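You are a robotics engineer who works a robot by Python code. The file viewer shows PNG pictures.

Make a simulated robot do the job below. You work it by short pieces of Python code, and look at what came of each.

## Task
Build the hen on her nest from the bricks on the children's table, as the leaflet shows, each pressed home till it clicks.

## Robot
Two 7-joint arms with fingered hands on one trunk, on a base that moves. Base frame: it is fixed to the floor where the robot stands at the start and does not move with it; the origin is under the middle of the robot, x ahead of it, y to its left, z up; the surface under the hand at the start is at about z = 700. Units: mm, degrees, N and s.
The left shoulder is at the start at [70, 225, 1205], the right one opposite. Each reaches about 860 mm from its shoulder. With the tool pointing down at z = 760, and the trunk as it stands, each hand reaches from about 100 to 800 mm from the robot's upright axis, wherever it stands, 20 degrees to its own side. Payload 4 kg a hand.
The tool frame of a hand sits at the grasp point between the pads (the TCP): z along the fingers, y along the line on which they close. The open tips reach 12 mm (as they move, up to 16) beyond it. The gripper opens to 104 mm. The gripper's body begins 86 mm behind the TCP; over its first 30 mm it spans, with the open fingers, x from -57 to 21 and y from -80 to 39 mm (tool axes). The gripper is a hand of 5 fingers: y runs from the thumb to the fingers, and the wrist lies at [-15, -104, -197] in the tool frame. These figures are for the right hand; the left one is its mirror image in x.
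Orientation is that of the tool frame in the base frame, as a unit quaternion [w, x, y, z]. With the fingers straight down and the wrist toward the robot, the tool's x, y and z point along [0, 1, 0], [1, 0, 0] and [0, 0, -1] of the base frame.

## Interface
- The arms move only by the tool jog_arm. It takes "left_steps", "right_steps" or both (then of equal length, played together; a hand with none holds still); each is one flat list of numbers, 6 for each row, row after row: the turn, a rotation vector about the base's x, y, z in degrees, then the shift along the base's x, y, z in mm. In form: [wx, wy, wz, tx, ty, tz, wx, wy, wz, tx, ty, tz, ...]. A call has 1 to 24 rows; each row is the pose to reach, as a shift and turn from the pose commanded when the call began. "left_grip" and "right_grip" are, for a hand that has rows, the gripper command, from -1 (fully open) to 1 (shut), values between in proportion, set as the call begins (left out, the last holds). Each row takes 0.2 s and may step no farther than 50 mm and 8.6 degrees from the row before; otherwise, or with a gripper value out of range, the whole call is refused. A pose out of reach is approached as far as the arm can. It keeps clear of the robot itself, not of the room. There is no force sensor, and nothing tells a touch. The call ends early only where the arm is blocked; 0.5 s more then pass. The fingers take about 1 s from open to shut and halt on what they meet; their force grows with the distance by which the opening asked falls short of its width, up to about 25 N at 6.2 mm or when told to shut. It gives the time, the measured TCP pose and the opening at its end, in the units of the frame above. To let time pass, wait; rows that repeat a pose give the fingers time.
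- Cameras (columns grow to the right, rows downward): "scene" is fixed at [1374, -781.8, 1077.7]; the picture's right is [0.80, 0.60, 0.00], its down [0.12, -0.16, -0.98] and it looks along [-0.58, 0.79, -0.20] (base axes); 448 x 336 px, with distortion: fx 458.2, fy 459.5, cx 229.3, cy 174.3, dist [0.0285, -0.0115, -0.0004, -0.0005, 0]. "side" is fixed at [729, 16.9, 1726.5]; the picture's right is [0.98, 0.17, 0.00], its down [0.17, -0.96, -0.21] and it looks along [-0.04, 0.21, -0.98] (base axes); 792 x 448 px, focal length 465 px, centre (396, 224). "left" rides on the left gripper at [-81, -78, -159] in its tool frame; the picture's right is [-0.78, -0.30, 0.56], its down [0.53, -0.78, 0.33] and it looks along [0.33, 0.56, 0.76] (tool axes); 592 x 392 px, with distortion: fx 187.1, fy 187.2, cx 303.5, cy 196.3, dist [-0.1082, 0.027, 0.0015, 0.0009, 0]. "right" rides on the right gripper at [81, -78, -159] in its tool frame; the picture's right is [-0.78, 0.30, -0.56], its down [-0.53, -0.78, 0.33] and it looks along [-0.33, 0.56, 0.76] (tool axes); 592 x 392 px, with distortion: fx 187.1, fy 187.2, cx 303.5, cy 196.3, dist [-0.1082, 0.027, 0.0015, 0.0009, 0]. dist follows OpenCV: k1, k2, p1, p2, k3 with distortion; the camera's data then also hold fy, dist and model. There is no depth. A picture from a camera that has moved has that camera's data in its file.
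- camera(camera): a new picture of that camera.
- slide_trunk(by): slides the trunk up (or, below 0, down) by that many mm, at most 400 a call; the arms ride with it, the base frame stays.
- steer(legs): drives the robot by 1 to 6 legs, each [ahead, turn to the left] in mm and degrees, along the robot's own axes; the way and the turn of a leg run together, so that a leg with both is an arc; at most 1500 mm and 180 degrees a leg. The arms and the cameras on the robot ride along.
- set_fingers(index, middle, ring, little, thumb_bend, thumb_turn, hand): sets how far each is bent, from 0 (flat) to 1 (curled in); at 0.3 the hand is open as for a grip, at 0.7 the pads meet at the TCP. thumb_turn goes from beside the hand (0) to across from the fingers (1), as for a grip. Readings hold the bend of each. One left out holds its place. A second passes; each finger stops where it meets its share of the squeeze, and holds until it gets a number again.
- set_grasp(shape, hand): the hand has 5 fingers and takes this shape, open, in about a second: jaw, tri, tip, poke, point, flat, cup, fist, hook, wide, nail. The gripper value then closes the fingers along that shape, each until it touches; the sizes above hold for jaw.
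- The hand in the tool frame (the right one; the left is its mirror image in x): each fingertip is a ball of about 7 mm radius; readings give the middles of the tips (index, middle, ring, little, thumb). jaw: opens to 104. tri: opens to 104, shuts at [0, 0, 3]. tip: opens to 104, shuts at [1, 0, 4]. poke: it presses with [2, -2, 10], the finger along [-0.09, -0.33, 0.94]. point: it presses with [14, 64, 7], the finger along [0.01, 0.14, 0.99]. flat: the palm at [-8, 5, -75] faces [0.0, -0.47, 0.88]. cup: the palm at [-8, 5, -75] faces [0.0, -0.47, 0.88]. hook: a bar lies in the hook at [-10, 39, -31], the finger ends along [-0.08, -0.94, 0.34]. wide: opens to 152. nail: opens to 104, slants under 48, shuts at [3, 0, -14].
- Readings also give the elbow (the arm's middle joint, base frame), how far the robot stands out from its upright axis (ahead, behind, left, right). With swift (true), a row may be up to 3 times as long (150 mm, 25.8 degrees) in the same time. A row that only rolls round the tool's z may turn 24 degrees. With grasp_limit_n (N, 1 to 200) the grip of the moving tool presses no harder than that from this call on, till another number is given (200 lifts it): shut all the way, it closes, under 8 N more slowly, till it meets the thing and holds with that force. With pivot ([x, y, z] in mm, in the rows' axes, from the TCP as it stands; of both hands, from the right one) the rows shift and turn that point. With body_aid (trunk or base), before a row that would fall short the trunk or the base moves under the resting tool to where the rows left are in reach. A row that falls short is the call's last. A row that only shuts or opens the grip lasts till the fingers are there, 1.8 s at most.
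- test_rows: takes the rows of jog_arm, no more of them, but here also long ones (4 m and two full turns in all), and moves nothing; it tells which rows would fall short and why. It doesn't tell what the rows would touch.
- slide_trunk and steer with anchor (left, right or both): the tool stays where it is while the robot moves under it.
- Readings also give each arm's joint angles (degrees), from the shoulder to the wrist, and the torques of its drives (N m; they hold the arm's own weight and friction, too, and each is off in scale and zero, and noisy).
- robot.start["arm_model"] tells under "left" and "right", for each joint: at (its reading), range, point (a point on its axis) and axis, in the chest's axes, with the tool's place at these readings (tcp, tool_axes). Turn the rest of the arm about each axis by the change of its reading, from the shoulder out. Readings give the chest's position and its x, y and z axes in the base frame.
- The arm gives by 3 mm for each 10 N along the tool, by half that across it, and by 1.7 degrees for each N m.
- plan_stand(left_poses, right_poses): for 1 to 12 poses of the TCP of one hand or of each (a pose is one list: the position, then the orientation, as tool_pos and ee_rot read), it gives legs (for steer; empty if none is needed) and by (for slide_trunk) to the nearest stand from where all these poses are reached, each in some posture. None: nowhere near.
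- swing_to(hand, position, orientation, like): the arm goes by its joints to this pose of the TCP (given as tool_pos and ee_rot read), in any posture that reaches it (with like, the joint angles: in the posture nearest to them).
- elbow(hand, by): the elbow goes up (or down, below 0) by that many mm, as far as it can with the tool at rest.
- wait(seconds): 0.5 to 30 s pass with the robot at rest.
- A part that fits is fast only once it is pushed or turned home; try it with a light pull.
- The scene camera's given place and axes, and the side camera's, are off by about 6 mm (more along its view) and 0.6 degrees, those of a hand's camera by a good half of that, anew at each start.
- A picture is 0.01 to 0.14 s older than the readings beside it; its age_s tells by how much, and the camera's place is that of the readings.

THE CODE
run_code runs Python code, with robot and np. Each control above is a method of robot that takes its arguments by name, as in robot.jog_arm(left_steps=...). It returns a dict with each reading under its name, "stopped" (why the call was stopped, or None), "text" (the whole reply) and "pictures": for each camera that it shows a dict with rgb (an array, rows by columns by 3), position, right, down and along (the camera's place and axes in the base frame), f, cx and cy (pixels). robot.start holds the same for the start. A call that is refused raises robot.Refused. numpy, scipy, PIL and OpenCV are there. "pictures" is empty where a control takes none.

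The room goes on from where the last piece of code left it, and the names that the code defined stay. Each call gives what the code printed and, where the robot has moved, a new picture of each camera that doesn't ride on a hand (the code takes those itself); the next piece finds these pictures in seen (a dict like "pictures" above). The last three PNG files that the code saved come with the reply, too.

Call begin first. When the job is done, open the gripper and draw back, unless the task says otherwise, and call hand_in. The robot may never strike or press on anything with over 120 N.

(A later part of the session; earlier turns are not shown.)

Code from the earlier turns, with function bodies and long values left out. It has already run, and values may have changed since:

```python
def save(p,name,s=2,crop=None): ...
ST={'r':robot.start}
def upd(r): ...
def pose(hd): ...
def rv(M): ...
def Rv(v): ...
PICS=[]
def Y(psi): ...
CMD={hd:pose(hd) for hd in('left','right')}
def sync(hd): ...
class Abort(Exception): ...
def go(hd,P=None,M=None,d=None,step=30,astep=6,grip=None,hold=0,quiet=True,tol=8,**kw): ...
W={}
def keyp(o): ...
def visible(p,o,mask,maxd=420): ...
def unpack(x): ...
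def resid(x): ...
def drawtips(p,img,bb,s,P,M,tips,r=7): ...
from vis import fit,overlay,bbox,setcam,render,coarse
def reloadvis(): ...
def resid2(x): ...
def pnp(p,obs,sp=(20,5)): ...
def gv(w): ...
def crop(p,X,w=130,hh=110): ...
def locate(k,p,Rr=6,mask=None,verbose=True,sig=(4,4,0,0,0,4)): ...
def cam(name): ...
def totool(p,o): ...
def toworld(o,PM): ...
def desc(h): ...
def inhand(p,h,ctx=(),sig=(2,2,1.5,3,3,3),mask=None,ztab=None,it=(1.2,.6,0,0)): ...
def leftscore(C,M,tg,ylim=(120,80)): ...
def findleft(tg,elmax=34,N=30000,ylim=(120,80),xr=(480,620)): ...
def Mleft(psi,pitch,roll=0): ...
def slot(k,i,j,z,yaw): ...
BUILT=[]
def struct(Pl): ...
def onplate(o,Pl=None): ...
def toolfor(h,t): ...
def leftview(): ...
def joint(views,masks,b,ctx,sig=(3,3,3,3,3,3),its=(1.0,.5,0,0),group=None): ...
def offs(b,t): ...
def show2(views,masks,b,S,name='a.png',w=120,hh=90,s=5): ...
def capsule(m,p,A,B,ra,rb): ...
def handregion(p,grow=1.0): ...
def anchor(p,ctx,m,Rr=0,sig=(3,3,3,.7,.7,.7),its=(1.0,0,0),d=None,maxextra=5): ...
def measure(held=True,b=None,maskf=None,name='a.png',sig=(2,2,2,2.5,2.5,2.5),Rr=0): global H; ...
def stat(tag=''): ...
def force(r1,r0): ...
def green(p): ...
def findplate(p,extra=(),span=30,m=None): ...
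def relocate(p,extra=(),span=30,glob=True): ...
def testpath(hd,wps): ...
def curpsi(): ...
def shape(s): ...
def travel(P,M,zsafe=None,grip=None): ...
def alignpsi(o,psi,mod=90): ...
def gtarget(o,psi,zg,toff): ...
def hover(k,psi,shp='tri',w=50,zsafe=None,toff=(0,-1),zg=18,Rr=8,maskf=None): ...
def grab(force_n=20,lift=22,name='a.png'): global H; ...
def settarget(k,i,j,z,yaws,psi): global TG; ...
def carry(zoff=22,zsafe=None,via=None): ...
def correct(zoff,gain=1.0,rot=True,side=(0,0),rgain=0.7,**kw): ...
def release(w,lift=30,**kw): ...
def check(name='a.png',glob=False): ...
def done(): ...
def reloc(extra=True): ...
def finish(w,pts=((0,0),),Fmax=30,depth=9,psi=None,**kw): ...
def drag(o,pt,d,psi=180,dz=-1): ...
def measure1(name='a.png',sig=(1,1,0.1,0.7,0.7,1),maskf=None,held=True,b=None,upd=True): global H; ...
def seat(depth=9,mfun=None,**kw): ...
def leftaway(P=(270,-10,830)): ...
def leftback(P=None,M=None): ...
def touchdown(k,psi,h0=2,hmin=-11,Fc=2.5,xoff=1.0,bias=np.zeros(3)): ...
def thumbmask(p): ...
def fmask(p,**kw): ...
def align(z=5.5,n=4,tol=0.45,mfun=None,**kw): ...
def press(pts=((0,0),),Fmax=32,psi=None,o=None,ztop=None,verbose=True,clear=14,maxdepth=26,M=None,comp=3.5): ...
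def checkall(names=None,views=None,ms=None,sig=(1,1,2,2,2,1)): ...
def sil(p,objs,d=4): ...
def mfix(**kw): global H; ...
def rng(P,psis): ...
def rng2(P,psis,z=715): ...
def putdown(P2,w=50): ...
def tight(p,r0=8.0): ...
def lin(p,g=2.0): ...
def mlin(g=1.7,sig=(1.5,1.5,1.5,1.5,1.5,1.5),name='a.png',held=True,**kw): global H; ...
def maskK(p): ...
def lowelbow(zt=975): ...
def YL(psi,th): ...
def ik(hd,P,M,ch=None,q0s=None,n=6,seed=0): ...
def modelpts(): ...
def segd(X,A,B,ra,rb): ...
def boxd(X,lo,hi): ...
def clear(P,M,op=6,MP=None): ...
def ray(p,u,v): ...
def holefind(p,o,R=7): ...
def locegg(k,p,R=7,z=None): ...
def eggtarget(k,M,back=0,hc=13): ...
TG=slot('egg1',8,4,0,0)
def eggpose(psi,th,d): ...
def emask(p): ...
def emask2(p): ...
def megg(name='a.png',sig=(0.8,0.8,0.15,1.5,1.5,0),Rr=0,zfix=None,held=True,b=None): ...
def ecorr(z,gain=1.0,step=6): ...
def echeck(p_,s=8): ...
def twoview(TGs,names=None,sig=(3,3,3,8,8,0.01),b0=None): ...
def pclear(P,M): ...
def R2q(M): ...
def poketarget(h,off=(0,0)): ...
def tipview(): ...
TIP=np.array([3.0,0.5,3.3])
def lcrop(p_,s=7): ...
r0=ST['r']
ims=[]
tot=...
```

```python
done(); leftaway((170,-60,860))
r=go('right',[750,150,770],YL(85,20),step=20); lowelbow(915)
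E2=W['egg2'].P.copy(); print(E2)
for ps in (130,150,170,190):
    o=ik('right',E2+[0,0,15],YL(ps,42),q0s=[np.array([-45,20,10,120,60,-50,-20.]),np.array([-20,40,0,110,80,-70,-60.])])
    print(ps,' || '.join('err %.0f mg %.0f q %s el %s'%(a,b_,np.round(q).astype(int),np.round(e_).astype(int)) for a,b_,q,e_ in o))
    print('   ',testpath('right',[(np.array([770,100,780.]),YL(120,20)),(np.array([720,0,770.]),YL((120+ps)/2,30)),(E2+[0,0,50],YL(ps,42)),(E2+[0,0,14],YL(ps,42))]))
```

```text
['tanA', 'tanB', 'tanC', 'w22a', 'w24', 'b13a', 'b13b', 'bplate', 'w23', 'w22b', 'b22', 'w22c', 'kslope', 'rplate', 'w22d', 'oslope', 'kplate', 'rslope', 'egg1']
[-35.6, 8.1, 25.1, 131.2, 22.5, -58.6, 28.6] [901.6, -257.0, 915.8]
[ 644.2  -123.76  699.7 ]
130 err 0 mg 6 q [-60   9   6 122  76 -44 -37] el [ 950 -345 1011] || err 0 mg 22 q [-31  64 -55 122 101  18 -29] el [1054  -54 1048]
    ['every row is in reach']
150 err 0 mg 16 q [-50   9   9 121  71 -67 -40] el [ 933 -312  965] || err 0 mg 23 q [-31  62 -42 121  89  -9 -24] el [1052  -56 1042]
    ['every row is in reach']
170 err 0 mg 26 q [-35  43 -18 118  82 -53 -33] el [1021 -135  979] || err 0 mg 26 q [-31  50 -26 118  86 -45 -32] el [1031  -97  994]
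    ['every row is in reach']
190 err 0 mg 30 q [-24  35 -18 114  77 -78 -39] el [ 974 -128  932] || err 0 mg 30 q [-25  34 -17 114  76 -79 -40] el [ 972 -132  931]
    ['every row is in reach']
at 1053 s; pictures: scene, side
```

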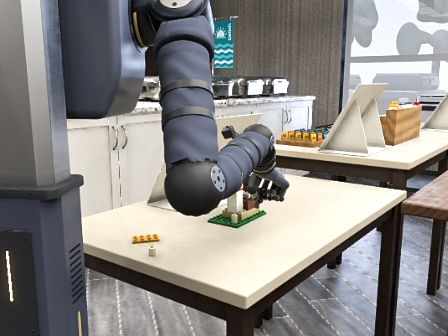

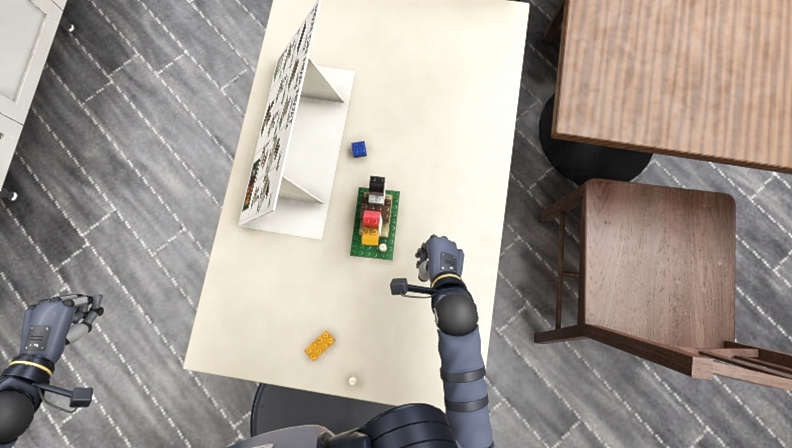

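```python
go('right',[785,130,785],YL(105,20),step=20); shape('tip'); go('right',grip=gv(55),hold=1); go('right',grip=gv(32))
for P,ps,th,zt in (((780,70,780),135,25,950),((730,-20,775),160,35,965),((670,-85,765),165,42,965)):
    r=go('right',P,YL(ps,th),step=25,astep=6); lowelbow(zt)
ME=YL(165,42); r=go('right',eggtarget('egg2',ME,45),ME,step=12); print(r['right_joint angles'],r['right_fingertips'])
p=cam('right'); i1=locegg('egg2',p,R=9); save(p,'b.png',2)
r=go('right',eggtarget('egg2',ME,22)-(p['tool'][0]-CMD['right'][0]),ME,step=8); p=cam('right'); i2=locegg('egg2',p); save(np.hstack([i1,i2]),'a.png',1)
```

```text
[-40.2, 17.4, 39.5, 121.5, 76.2, -76.9, -31.0] [959.2, -241.6, 941.9]
[-40.6, 21.3, 26.5, 122.0, 81.6, -86.9, -39.1] [970.0, -229.1, 947.6]
[-40.1, 17.8, 13.3, 124.6, 75.4, -85.8, -35.0] [953.9, -241.9, 940.1]
[-38.6, 15.4, 9.8, 122.3, 71.7, -84.3, -35.9] [[1.0, 23.6, 3.8], [-8.2, -3.7, -46.5], [-25.7, -7.1, -55.1], [-35.6, -8.0, -62.4], [0.3, -23.8, 2.9]]
egg hole [ 657.26 -128.16  699.7 ] fit [ 657.81 -127.73  699.7 ] moved [13.61 -3.97  0.  ] s 22 rms 6.5 in tool [  1.24 -14.04  48.73]
egg hole [ 656.98 -127.33  699.7 ] fit [ 657.72 -126.71  699.7 ] moved [-0.09  1.02  0.  ] s 31 rms 6.0 in tool [ 0.75 -0.01 25.5 ]
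at 1066 s; pictures: scene, side, b.png, a.png
```

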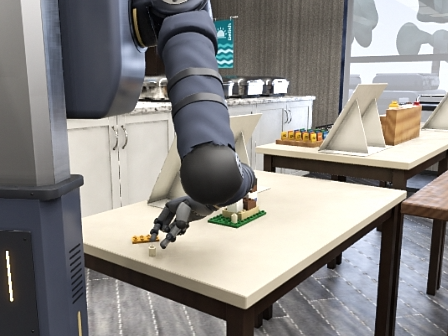

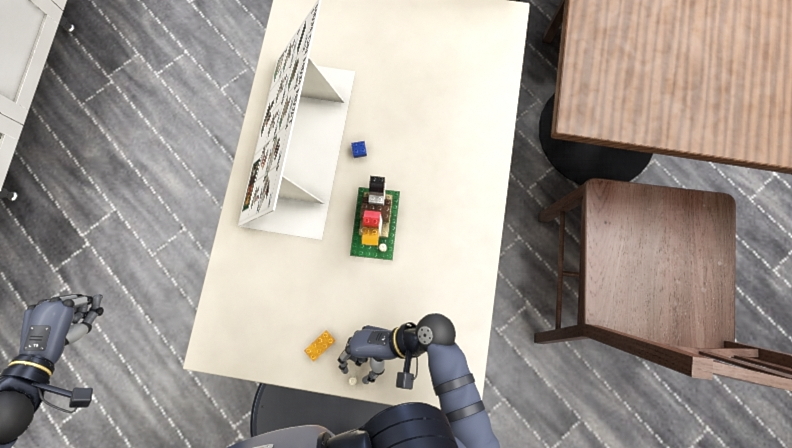

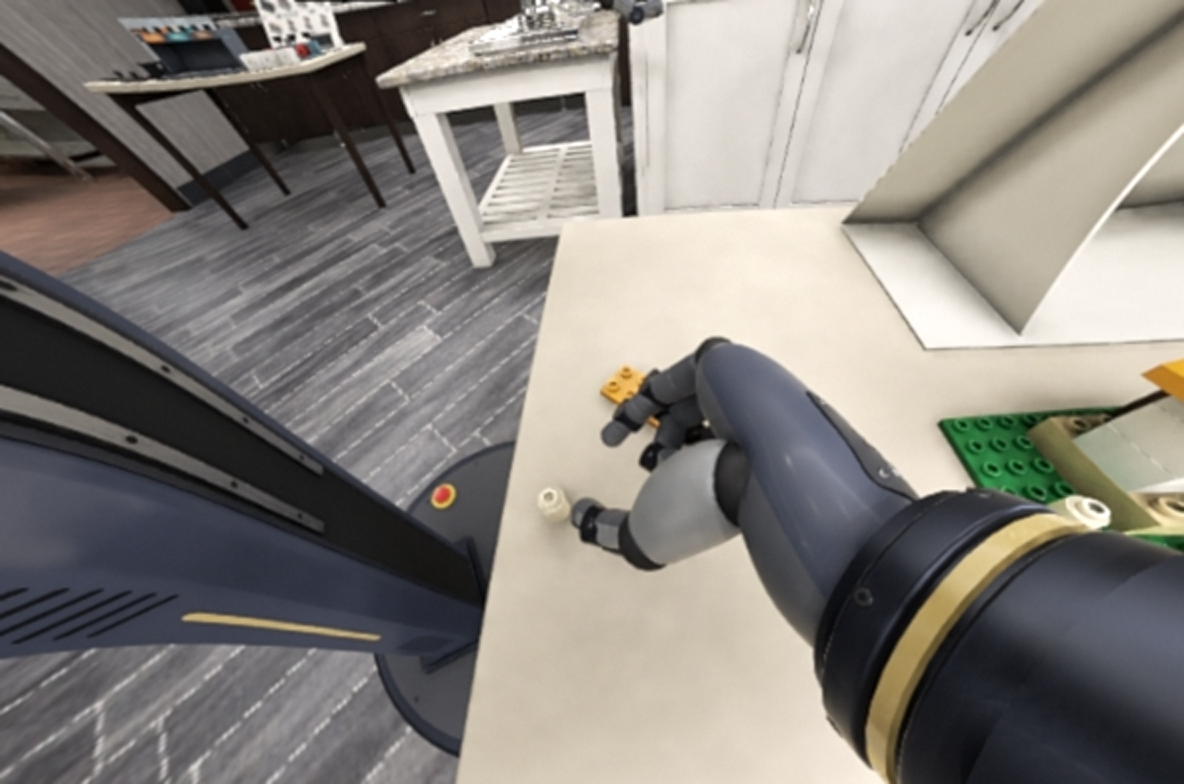

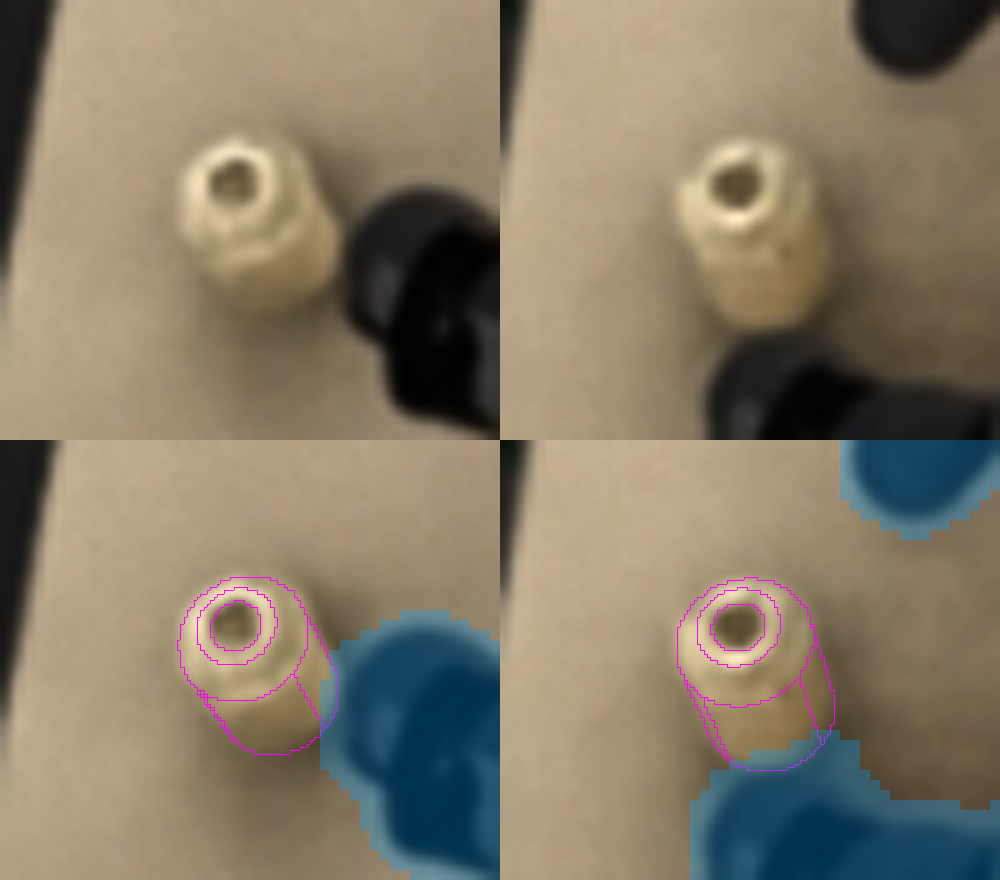

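```python
bias=p['tool'][0]-CMD['right'][0]; r0=ST['r']
for bk in (12,5,0):
    r=go('right',eggtarget('egg2',ME,bk,13.3)-bias,ME,step=4); F=force(r,r0); print(bk,F,pose('right')[0]-CMD['right'][0])
    if F[2]>3.5: raise Abort('touch')
p=cam('right'); i1=locegg('egg2',p); c=totool(p,W['egg2']).w([0,0,13.3])
if abs(c[0]-1)>1.0 or abs(c[1]+0.8)>1.5:
    go('right',d=ME@((c-[1,-0.8,3.6])*0.8)); p=cam('right'); i1=locegg('egg2',p)
r=go('right',grip=1,grasp_limit_n=6,hold=1); upd(robot.wait(seconds=0.6)); r=go('right',grip=1,grasp_limit_n=13,hold=2); print(r['right_width'],r['right_fingertips'])
p=cam('right'); i2=locegg('egg2',p); H=totool(p,W['egg2'])
r=go('right',d=[0,4,22],step=5); print(r['right_width'],r['right_fingertips']); p=cam('right')
i3=np.vstack(overlay(p,[toworld(H,p['tool'])],crop(p,toworld(H,p['tool']).P+[0,0,10],50,44),10,mask=fmask(p),gamma=1.5))
save(np.hstack([i1,i2,i3]),'a.png',1)
```

```text
12 [-0.97  0.66 -1.72] [0.97 1.14 0.64]
5 [ 1.2   0.05 -0.2 ] [0.58 0.96 1.14]
0 [-0.37  1.64 -0.74] [1.25 0.89 0.25]
egg hole [ 656.95 -126.98  699.7 ] fit [ 657.71 -126.63  699.7 ] moved [-0.02  0.08  0.  ] s 31 rms 8.9 in tool [ 0.96 -0.05  4.83]
8.1 [[1.1, 10.7, 4.5], [-8.8, -2.3, -58.7], [-25.5, -3.8, -66.3], [-37.2, -5.1, -71.0], [1.1, -15.3, 3.0]]
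egg hole [ 658.17 -128.3   699.7 ] fit [ 658.94 -128.01  699.7 ] moved [ 1.23 -1.38  0.  ] s 26 rms 10.6 in tool [ 1.76 -1.52  5.46]
9.1 [[1.1, 10.7, 4.5], [-8.8, -2.3, -58.7], [-25.5, -3.8, -66.3], [-37.2, -5.1, -71.0], [1.1, -15.3, 3.0]]
at 1073 s; pictures: scene, side, a.png
```

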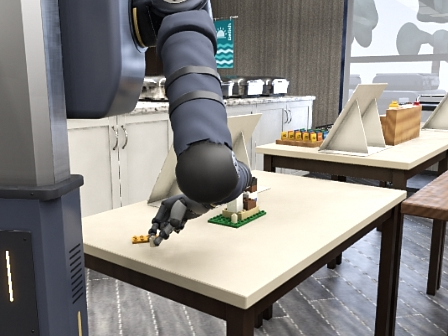

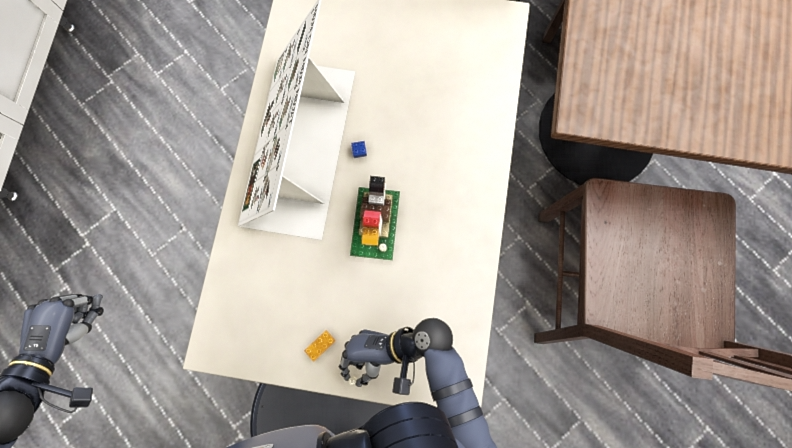

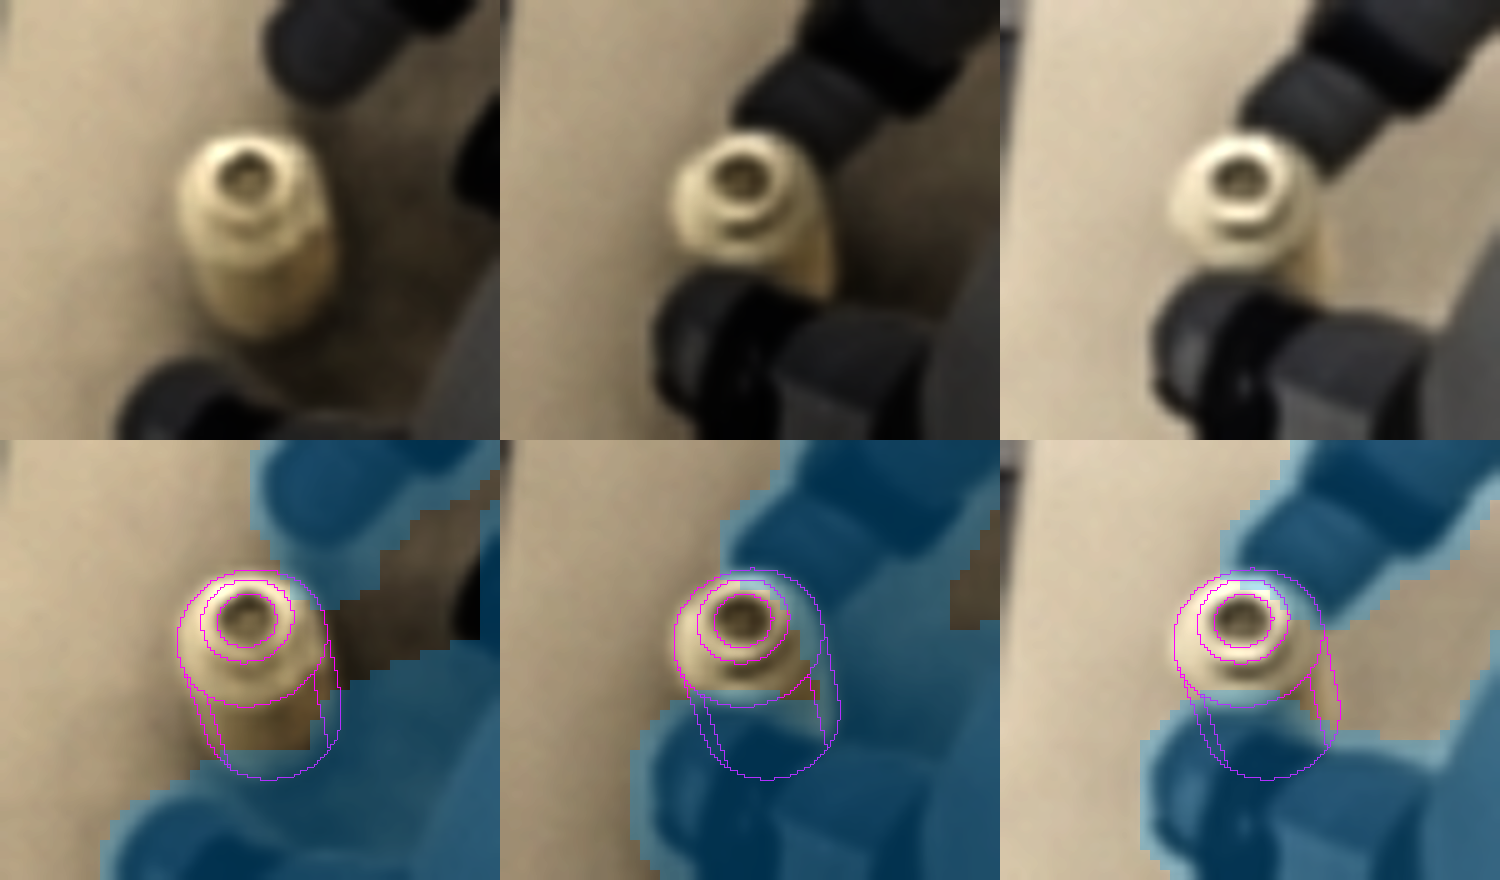

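```python
TG=slot('egg2',8,1,0,0); MP=modelpts()
for P,ps,zt in (((680,-75,755),165,950),((740,-10,755),160,950),((785,90,755),135,945),((825,210,755),95,925),((840,270,752),55,910),((840,270,750),40,905)):
    r=go('right',P,YL(ps,42),step=22,astep=4.5); lowelbow(zt)
    if ST['r']['right_joint angles'][1]>60: raise Abort('elbow')
wps=[(np.array([815,150,750.]),YL(35,42)),(np.array([730,90,748.]),YL(25,42)),(np.array([670,85,748.]),YL(15,42)),eggpose(8,42,[3,-50,22])]
print(testpath('right',wps+[eggpose(8,42,[0,0,0])]))
P0,M0=CMD['right']
for P,M in wps+[eggpose(8,42,[1,-20,11]),eggpose(8,42,[0,0,9]),eggpose(8,42,[0,0,0])]:
    print(np.round(P),min(min(clear(P0+(P-P0)*s,Rv(s*rv(M@M0.T))@M0,op=0,MP=MP).values()) for s in np.linspace(0,1,8)).round()); P0,M0=P,M
print(ST['r']['right_width'])
```

```text
[-39.3, 18.8, 14.4, 121.4, 77.0, -85.9, -37.2] [952.2, -236.8, 937.2]
[-36.3, 24.2, 24.3, 111.5, 86.7, -89.3, -41.0] [970.7, -206.1, 942.1]
[-32.1, 23.4, 36.2, 101.3, 89.8, -82.7, -33.5] [963.9, -189.1, 928.8]
[-26.4, 17.7, 44.0, 99.4, 77.5, -62.3, -9.8] [930.1, -183.3, 908.1]
[-24.7, 9.4, 37.4, 108.5, 32.0, -40.3, 43.5] [886.4, -206.4, 890.9]
[-19.2, -1.5, 38.3, 112.1, 8.4, -42.3, 59.2] [818.0, -215.0, 876.6]
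['every row is in reach']
[815. 150. 750.] 112.0
[730.  90. 748.] 72.0
[670.  85. 748.] 57.0
[625. 103. 743.] 45.0
[623. 133. 732.] 19.0
[622. 153. 730.] 9.0
[622. 153. 721.] 3.0
9.0
at 1083 s; pictures: scene, side
```

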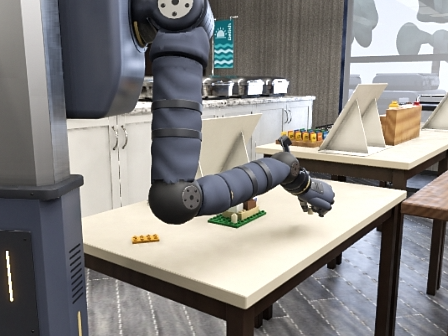

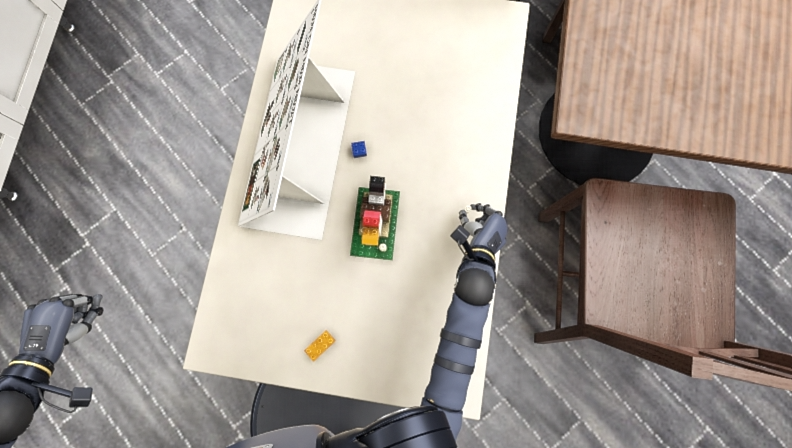

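```python
for ps in (8,2,-4):
    P,M=eggpose(ps,42,[0,0,0]); print(ps,{k:round(v) for k,v in clear(P,M,op=4,MP=MP).items()},'egg1 top in tool',(onplate(BUILT[-1]).w([0,0,19.2])-P)@M, testpath('right',wps[:3]+[eggpose(ps,42,[3,-50,22]),eggpose(ps,42,[0,0,0])]))
for P,M in wps:
    r=go('right',P,M,step=22,astep=4); print(r['right_joint angles'],r['right_elbow'],r['right_width'])
p=cam('right'); img=relocate(p,glob=False); save(p,'b.png',2)
r=go('right',*eggpose(8,42,[1,-20,11]),step=10); e=megg()
```

```text
8 {'box': 17, 'index': 0, 'thumb': 21, 'wrist': 62, 'cam': 98} egg1 top in tool [ 4.15 47.37 -0.94] ['every row is in reach']
2 {'box': 20, 'index': 2, 'thumb': 20, 'wrist': 63, 'cam': 97} egg1 top in tool [ 7.97 47.37  2.48] ['every row is in reach']
-4 {'box': 20, 'index': 5, 'thumb': 18, 'wrist': 64, 'cam': 95} egg1 top in tool [11.77 46.82  5.87] ['every row is in reach']
[-41.4, -9.3, 25.2, 126.2, -14.4, -35.5, 86.9] [828.1, -334.0, 931.3] 9.0
[-43.8, 10.3, -13.6, 127.4, -55.8, -69.7, 140.1] [919.6, -292.6, 942.0] 10.2
[-30.3, 6.1, -26.5, 120.8, -61.8, -89.5, 144.6] [866.2, -251.6, 899.8] 9.6
[-20.1, -1.7, -27.8, 111.8, -64.1, -96.8, 145.5] [801.5, -226.8, 877.8] 9.6
plate plate P=[640.73 215.14 699.47] yaw=-86.30 tilt=[0. 0.] moved [-0.11 -0.9   0.89] coarse err [-0.11 -0.9   0.89  0.    0.   -0.37] rms 12.8
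egg base/tilt fit [  1.35 -19.47  12.05  -0.14  -0.04] | by H [  0.8  -20.05  12.04   0.03   0.2 ] | top [  1.31 -19.48  12.05] | rms 11 anch [-0.06  0.7  -0.13  0.08  0.07  0.01] rms 11 read-cmd [0.2  0.78 1.04] w 10.2
at 1090 s; pictures: scene, side, b.png, a.png
```

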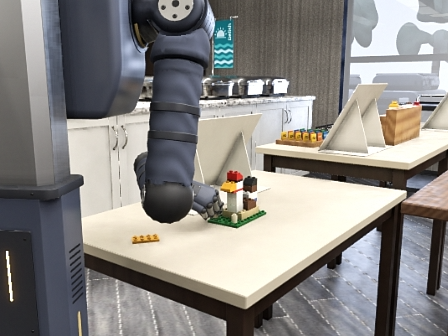

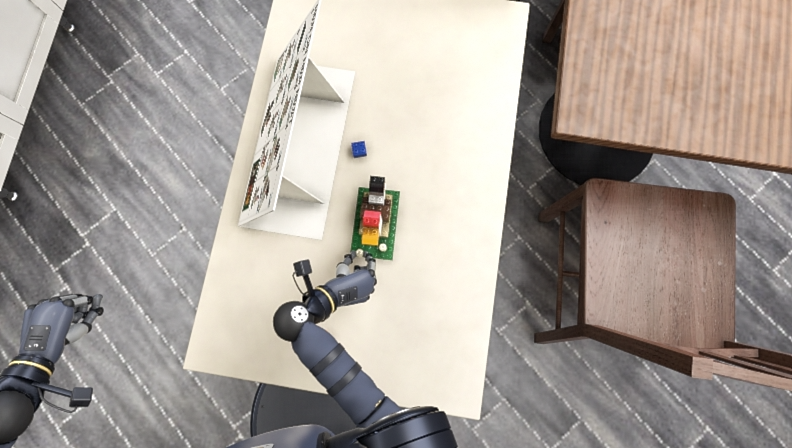

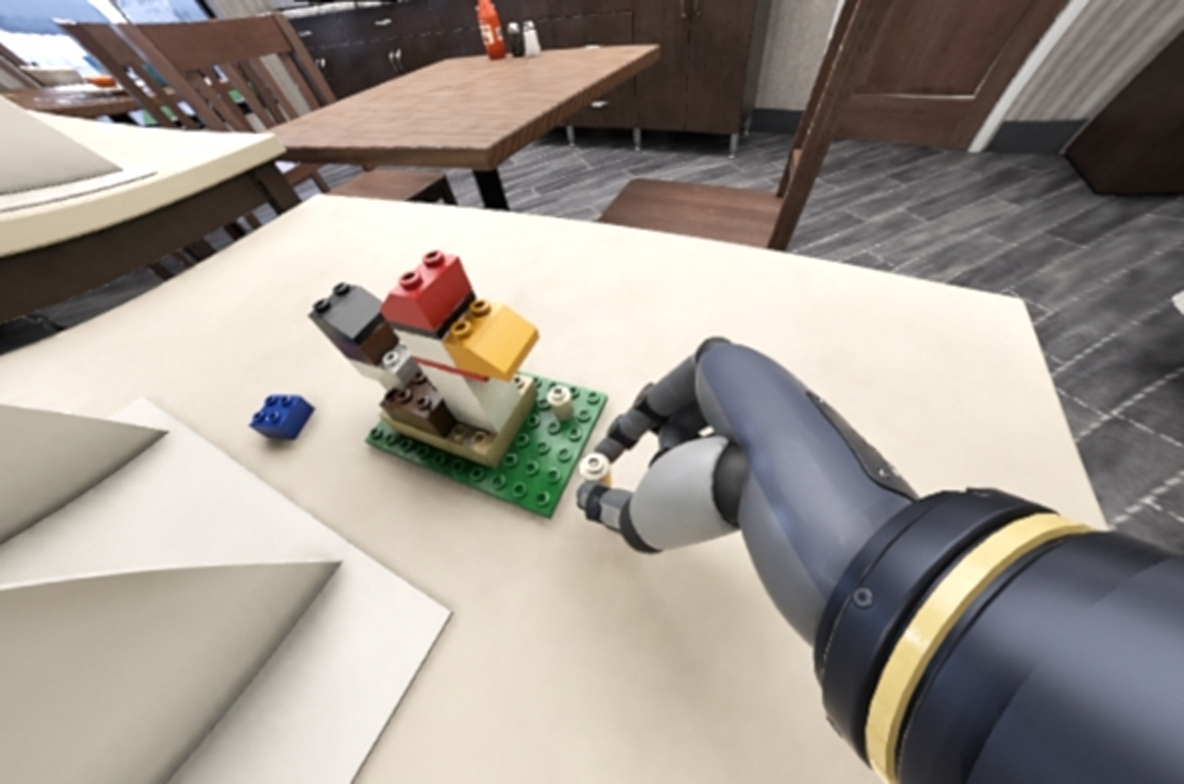

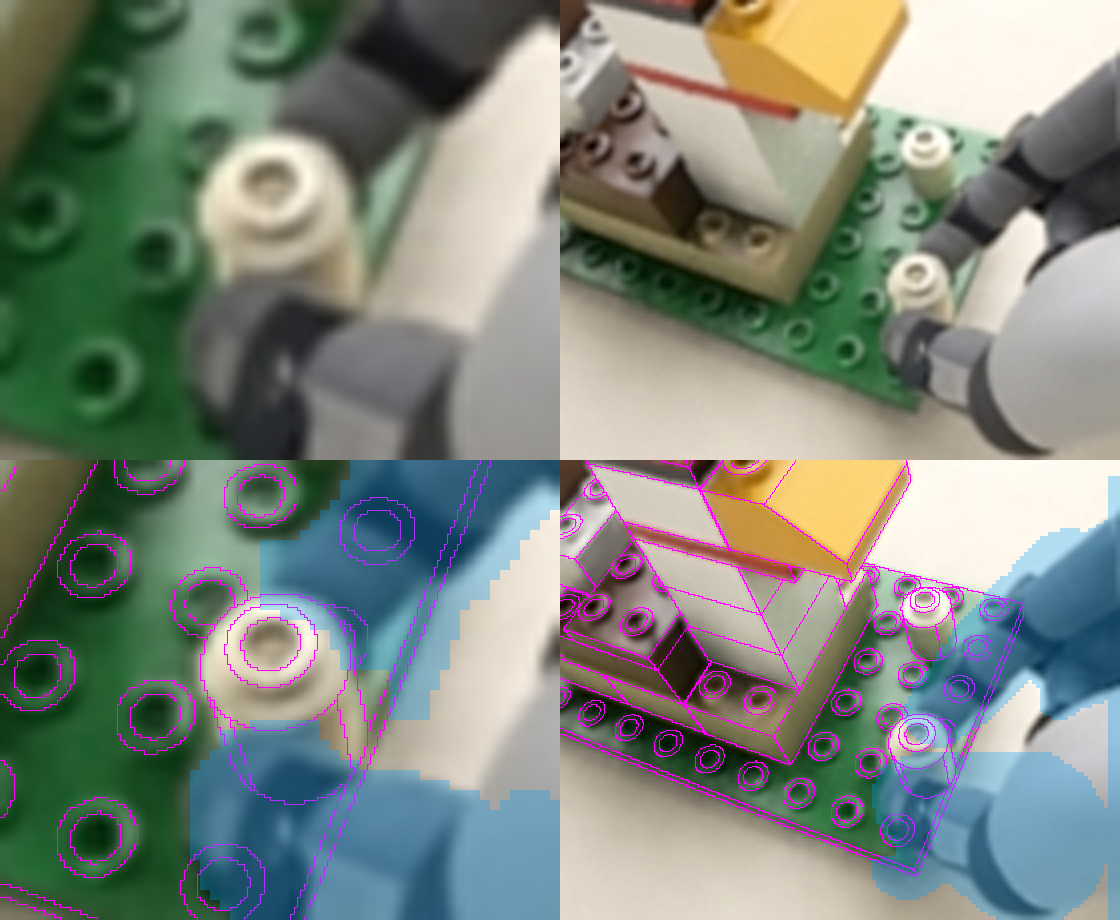

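```python
r=go('right',*eggpose(0,42,[1,-20,11]),step=10,astep=3); print(r['right_joint angles'],r['right_elbow']); e=megg(name=None)
ecorr(10,step=5); e=megg(sig=(1,1,0.15,5,5,0))
```

```text
[-11.2, -1.4, -26.6, 104.2, -59.6, -103.5, 150.5] [776.8, -184.2, 867.8]
egg base/tilt fit [  0.98 -19.09  11.75  -0.28  -0.72] | by H [  0.38 -19.83  11.72   0.     0.2 ] | top [  0.89 -19.33  11.75] | rms 10 anch [-0.38  0.64  0.52  0.22  0.04  0.08] rms 14 read-cmd [-0.66  0.25  1.17] w 10.5
egg base/tilt fit [ 0.59 -0.32 10.02 -1.17  0.51] | by H [-0.35 -0.68 10.02  0.02  0.23] | top [ 0.2  -0.15 10.02] | rms 9 anch [-0.22  0.82  0.17  0.26  0.17  0.17] rms 11 read-cmd [0.12 0.56 1.12] w 10.5
at 1093 s; pictures: scene, side, a.png
```

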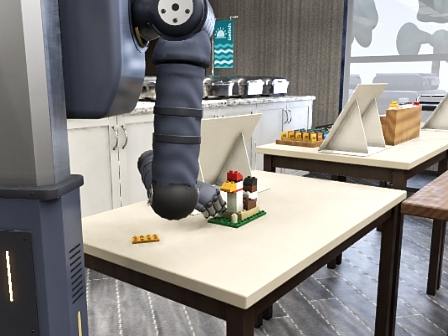

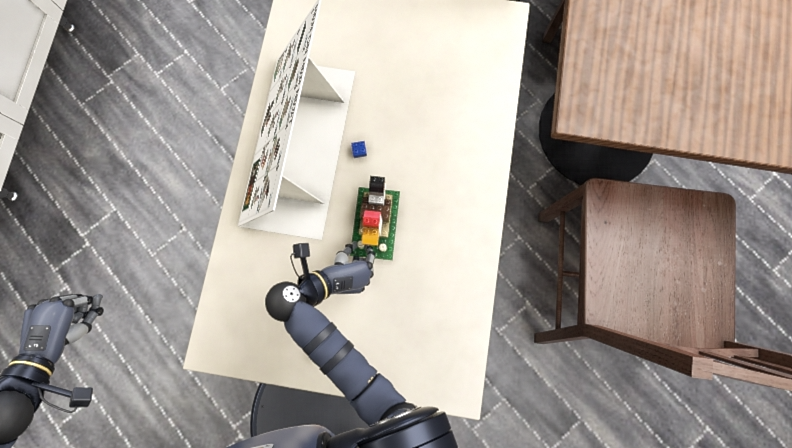

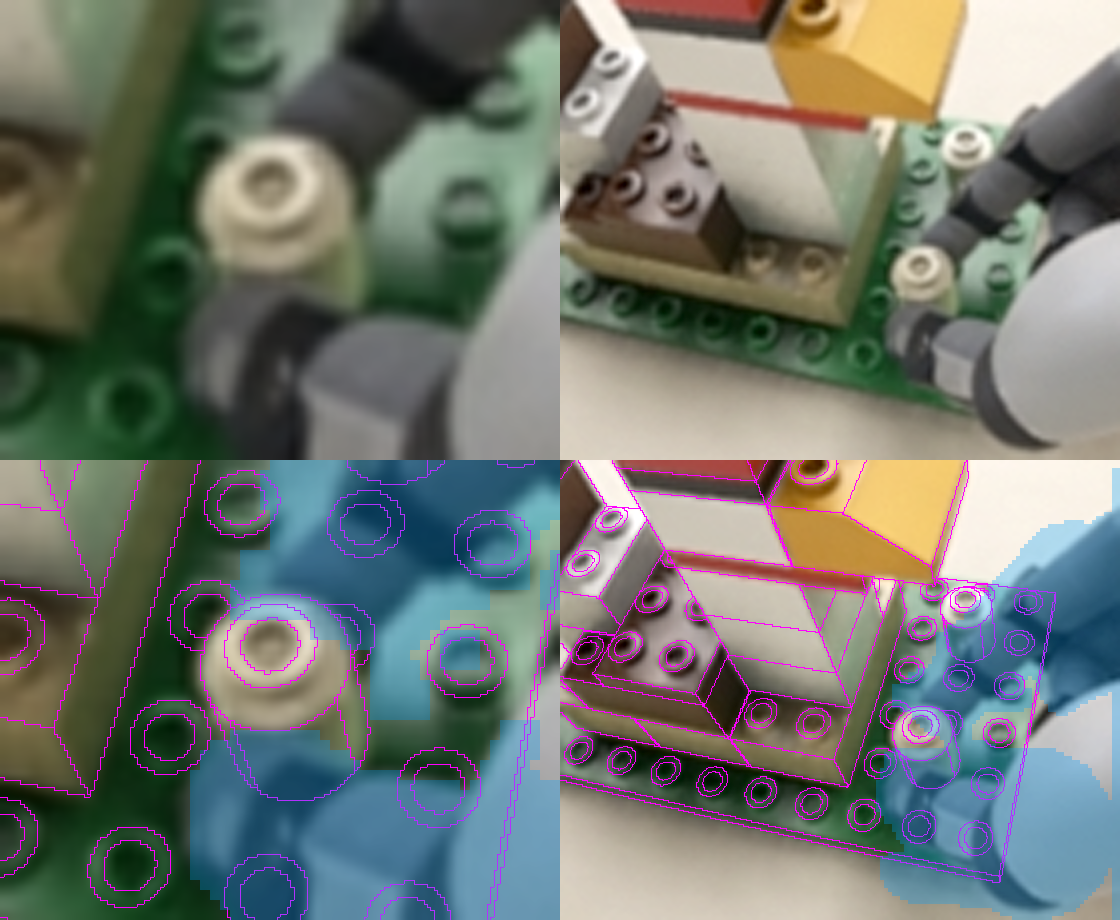

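```python
go('right',d=[-0.35,0.1,-4.2],step=2); e=megg(name=None,sig=(1,1,0.15,2,2,0))
if np.abs(e[:2]-[0.2,0.1]).max()>0.45: go('right',d=[-(e[0]-0.2)*0.6,-(e[1]-0.1)*0.6,0]); e=megg(name=None,sig=(1,1,0.15,2,2,0))
r0=ST['r']
for i in range(5):
    r=go('right',d=[0,0,-1.7],step=1.0,tol=15); F=force(r,r0); print('F',F); e=megg(name='a.png',sig=(1,1,0.15,3,3,0))
    if F[2]>3.0: break
```

```text
egg base/tilt fit [ 0.14  0.03  5.4  -0.29 -0.32] | by H [-0.48 -0.61  5.39  0.03  0.23] | top [ 0.04 -0.08  5.4 ] | rms 8 anch [0.19 0.6  0.59 0.25 0.02 0.19] rms 12 read-cmd [0.77 0.06 0.82] w 10.5
F [-0.2   0.54 -0.25]
egg base/tilt fit [ 0.46  0.04  3.98 -0.15  0.9 ] | by H [-0.07 -0.3   3.96  0.03  0.18] | top [0.41 0.34 3.98] | rms 7 anch [-1.11  0.44 -0.08  0.2   0.02  0.15] rms 11 read-cmd [-0.33  0.16  0.42] w 10.6
F [0.25 0.53 1.84]
egg base/tilt fit [ 0.48 -0.03  3.46 -0.58  0.11] | by H [-0.25 -0.63  3.45 -0.01  0.12] | top [0.29 0.01 3.46] | rms 9 anch [0.04 0.48 0.55 0.15 0.05 0.16] rms 12 read-cmd [ 0.67 -0.44  2.52] w 10.8
F [-1.6   0.37  1.25]
egg base/tilt fit [ 0.56  0.35  1.32  0.77 -0.9 ] | by H [-0.05 -0.98  1.3   0.06  0.15] | top [0.82 0.05 1.32] | rms 10 anch [-0.89  0.76  0.14  0.23  0.04  0.21] rms 11 read-cmd [-0.23  0.16  1.72] w 8.9
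F [ 1.59 -1.    3.95]
egg base/tilt fit [ 0.7   0.36  0.9   1.4  -0.29] | by H [-0.26 -0.73  0.87  0.01  0.07] | top [1.17 0.27 0.9 ] | rms 10 anch [-1.    0.85  0.3   0.17  0.01  0.21] rms 11 read-cmd [-0.53  0.36  2.92] w 9.5
at 1096 s; pictures: scene, side, a.png
```

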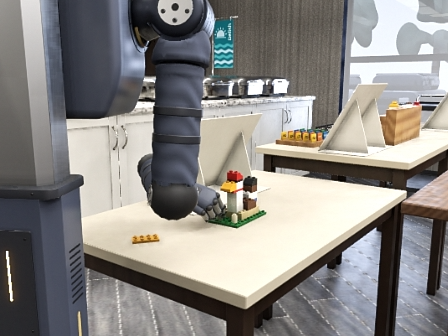

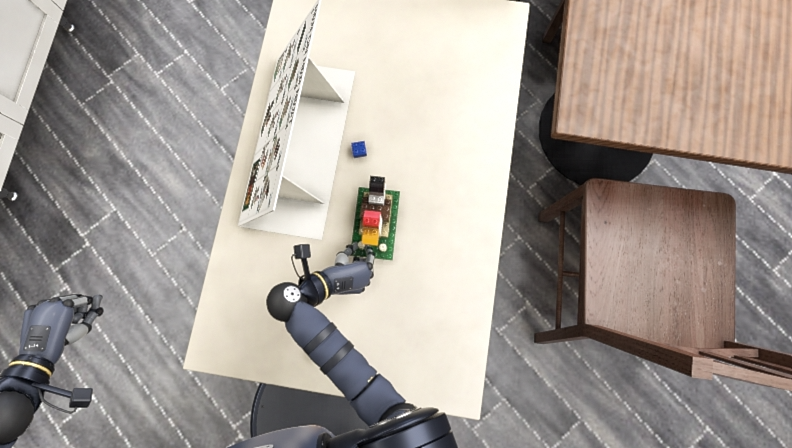

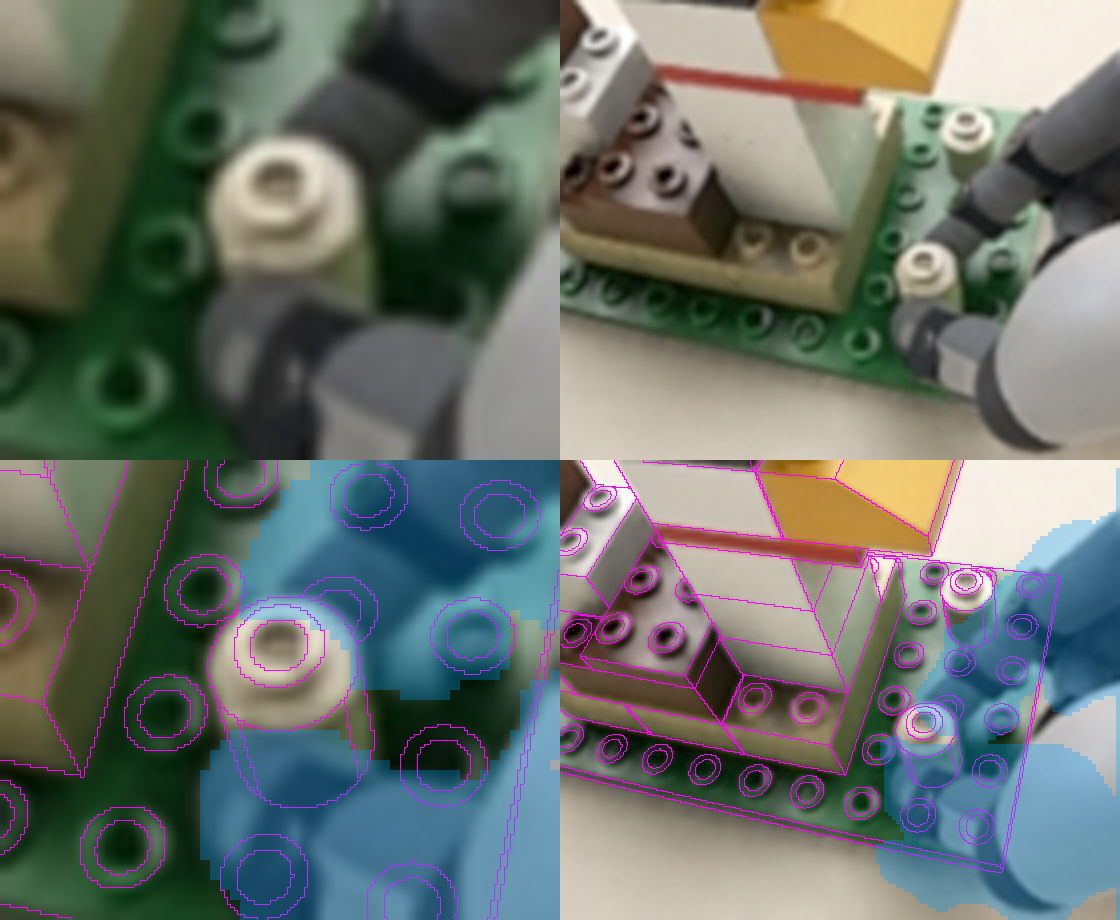

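```python
for i in range(3):
    r=go('right',d=[-0.6,0,-2.0],step=1.0,tol=20); F=force(r,r0); print('F',F); e=megg(name='a.png',sig=(1.2,1.2,0.15,3,3,0))
    if F[2]>11.5: break
_=echeck(PICS[-1])
```

```text
F [ 2.22 -2.16  9.2 ]
egg base/tilt fit [ 0.65  0.35  0.9   1.33 -0.33] | by H [-0.28 -0.71  0.86 -0.07 -0.08] | top [1.1  0.24 0.89] | rms 11 anch [-0.76  0.42 -0.41  0.18  0.07  0.17] rms 12 read-cmd [ 0.27 -0.14  3.62] w 9.5
F [ 3.09 -0.67 12.52]
egg base/tilt fit [ 0.86  0.45  0.78  0.61 -0.8 ] | by H [-0.33 -0.7   0.75 -0.24 -0.43] | top [1.06 0.19 0.77] | rms 11 anch [-0.77  0.82 -0.91 -0.04  0.12  0.24] rms 11 read-cmd [ 0.77 -0.24  5.52] w 9.5
493 anch [-0.74  0.85 -0.94 -0.04  0.11  0.24] rms 11.1 | z-only 2.46 rms 15.6 | xy at z0 [1.45 0.42] rms 12.6 0.032
at 1098 s; pictures: scene, side, a.png
```

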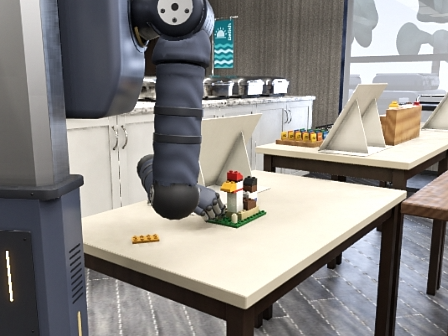

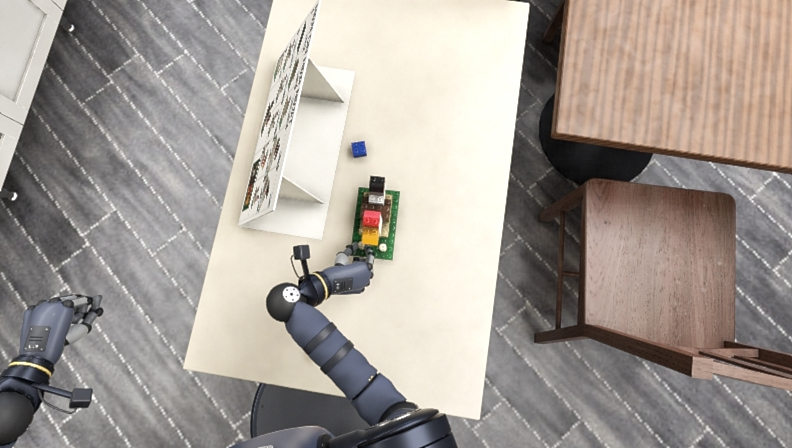

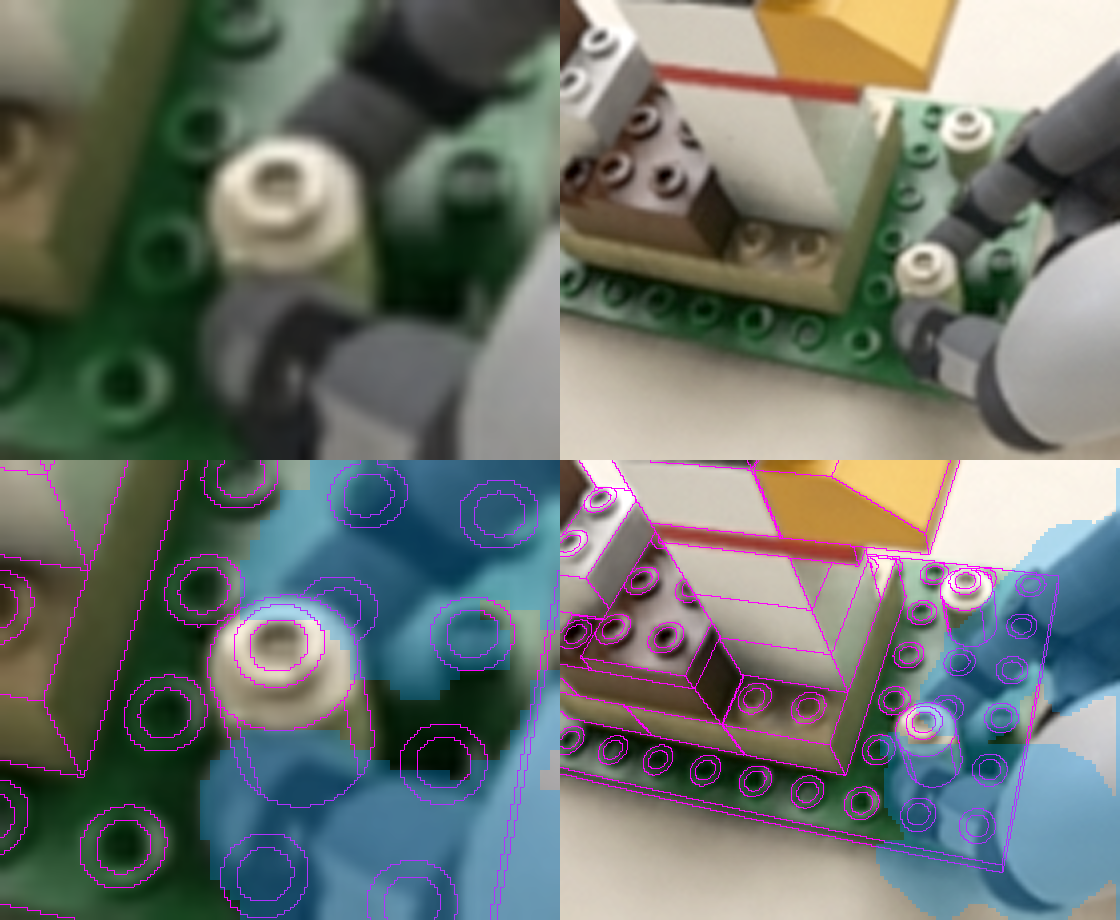

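```python
r=go('right',d=[1.5,0.6,5.0],step=1.0,tol=20); print(force(r,r0)); r=go('right',grip=gv(21),hold=1); print(r['right_width']); ims=[echeck(cam('right'))]
Mh=CMD['right'][1]; go('right',d=-Mh@[0,0,14]+[0,-6,0],step=4); ims.append(echeck(cam('right')))
go('right',d=[0,-30,14],step=8); ims.append(echeck(cam('right'))); save(np.hstack(ims),'a.png',1)
# height of egg1 during its press, from the left pictures
S=[o for o in struct(W['plate']) if o.name!='egg1']
```

```text
[-0.4  -2.8   2.02]
21.5
494 anch [ 0.35  1.15 -0.17  0.14  0.09  0.1 ] rms 10.5 | z-only 2.31 rms 10.7 | xy at z0 [0.87 0.81] rms 10.9 0.03
495 anch [-0.27  0.04  0.03  0.25  0.08  0.37] rms 12.6 | z-only 1.77 rms 14.3 | xy at z0 [0.66 0.69] rms 14.4 0.029
496 anch [-0.22  0.03 -0.41  0.08 -0.01  0.31] rms 12.3 | z-only 1.68 rms 16.8 | xy at z0 [0.94 0.39] rms 16.3 0.028
at 1104 s; pictures: scene, side, a.png
```

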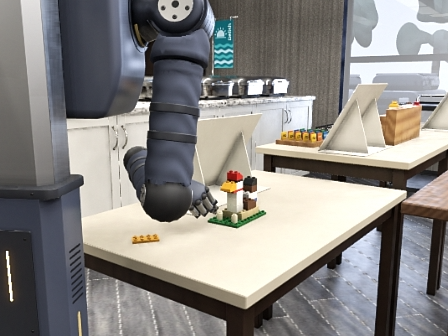

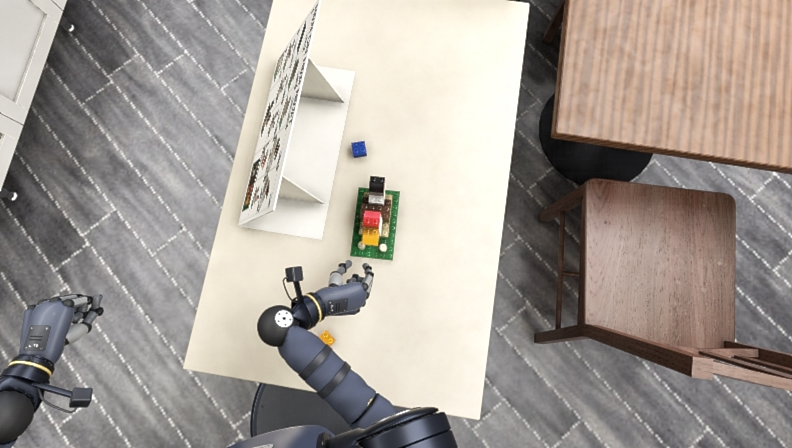

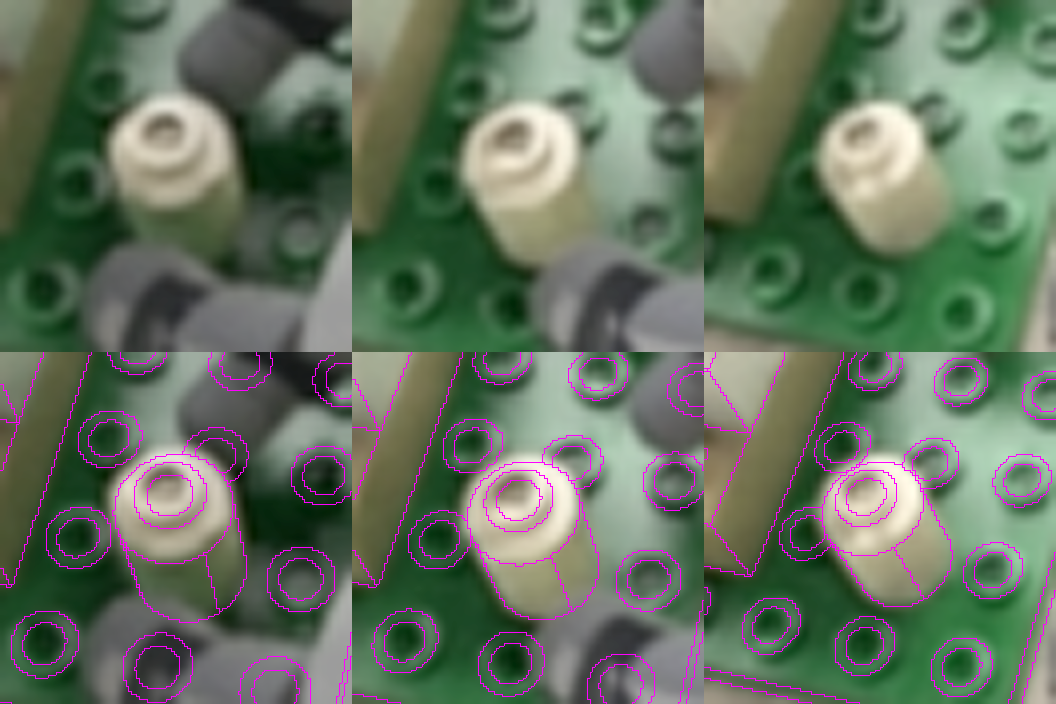

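```python
go('right',d=[0,-15,12],step=10); go('right',grip=gv(55),grasp_limit_n=20,hold=1); shape('poke'); upd(robot.wait(seconds=1.0)); print(ST['r']['right_fingertips'],CMD['right'][0])
MP=modelpts(); t=onplate(TG)
for ps in (0,8):
    for th in (36,42,46):
        M=YL(ps,th); P=t.w([0,0,22.6+7.5])-M@TIP; print(ps,th,pclear(P,M),pclear(P+[0,0,8],M),testpath('right',[(P+[0,-25,12],M),(P+[0,0,-10],M)]))
```

```text
[[2.5, -1.0, 3.1], [-8.7, -4.5, -47.1], [-25.7, -6.6, -55.0], [-37.7, -9.1, -60.7], [6.3, -2.4, -41.3]] [621.86  92.91 757.31]
0 36 {'box': 5, 'fing': 13, 'wrist': 61, 'cam': 97} {'box': 0, 'fing': 9, 'wrist': 64, 'cam': 102} ['every row is in reach']
0 42 {'box': 10, 'fing': 18, 'wrist': 66, 'cam': 104} {'box': 5, 'fing': 13, 'wrist': 68, 'cam': 108} ['every row is in reach']
0 46 {'box': 13, 'fing': 18, 'wrist': 69, 'cam': 109} {'box': 7, 'fing': 16, 'wrist': 71, 'cam': 113} ['every row is in reach']
8 36 {'box': 2, 'fing': 11, 'wrist': 59, 'cam': 99} {'box': 0, 'fing': 7, 'wrist': 62, 'cam': 104} ['every row is in reach']
8 42 {'box': 7, 'fing': 16, 'wrist': 64, 'cam': 106} {'box': 2, 'fing': 11, 'wrist': 66, 'cam': 110} ['every row is in reach']
8 46 {'box': 11, 'fing': 18, 'wrist': 68, 'cam': 110} {'box': 5, 'fing': 14, 'wrist': 69, 'cam': 114} ['every row is in reach']
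at 1108 s; pictures: scene, side
```

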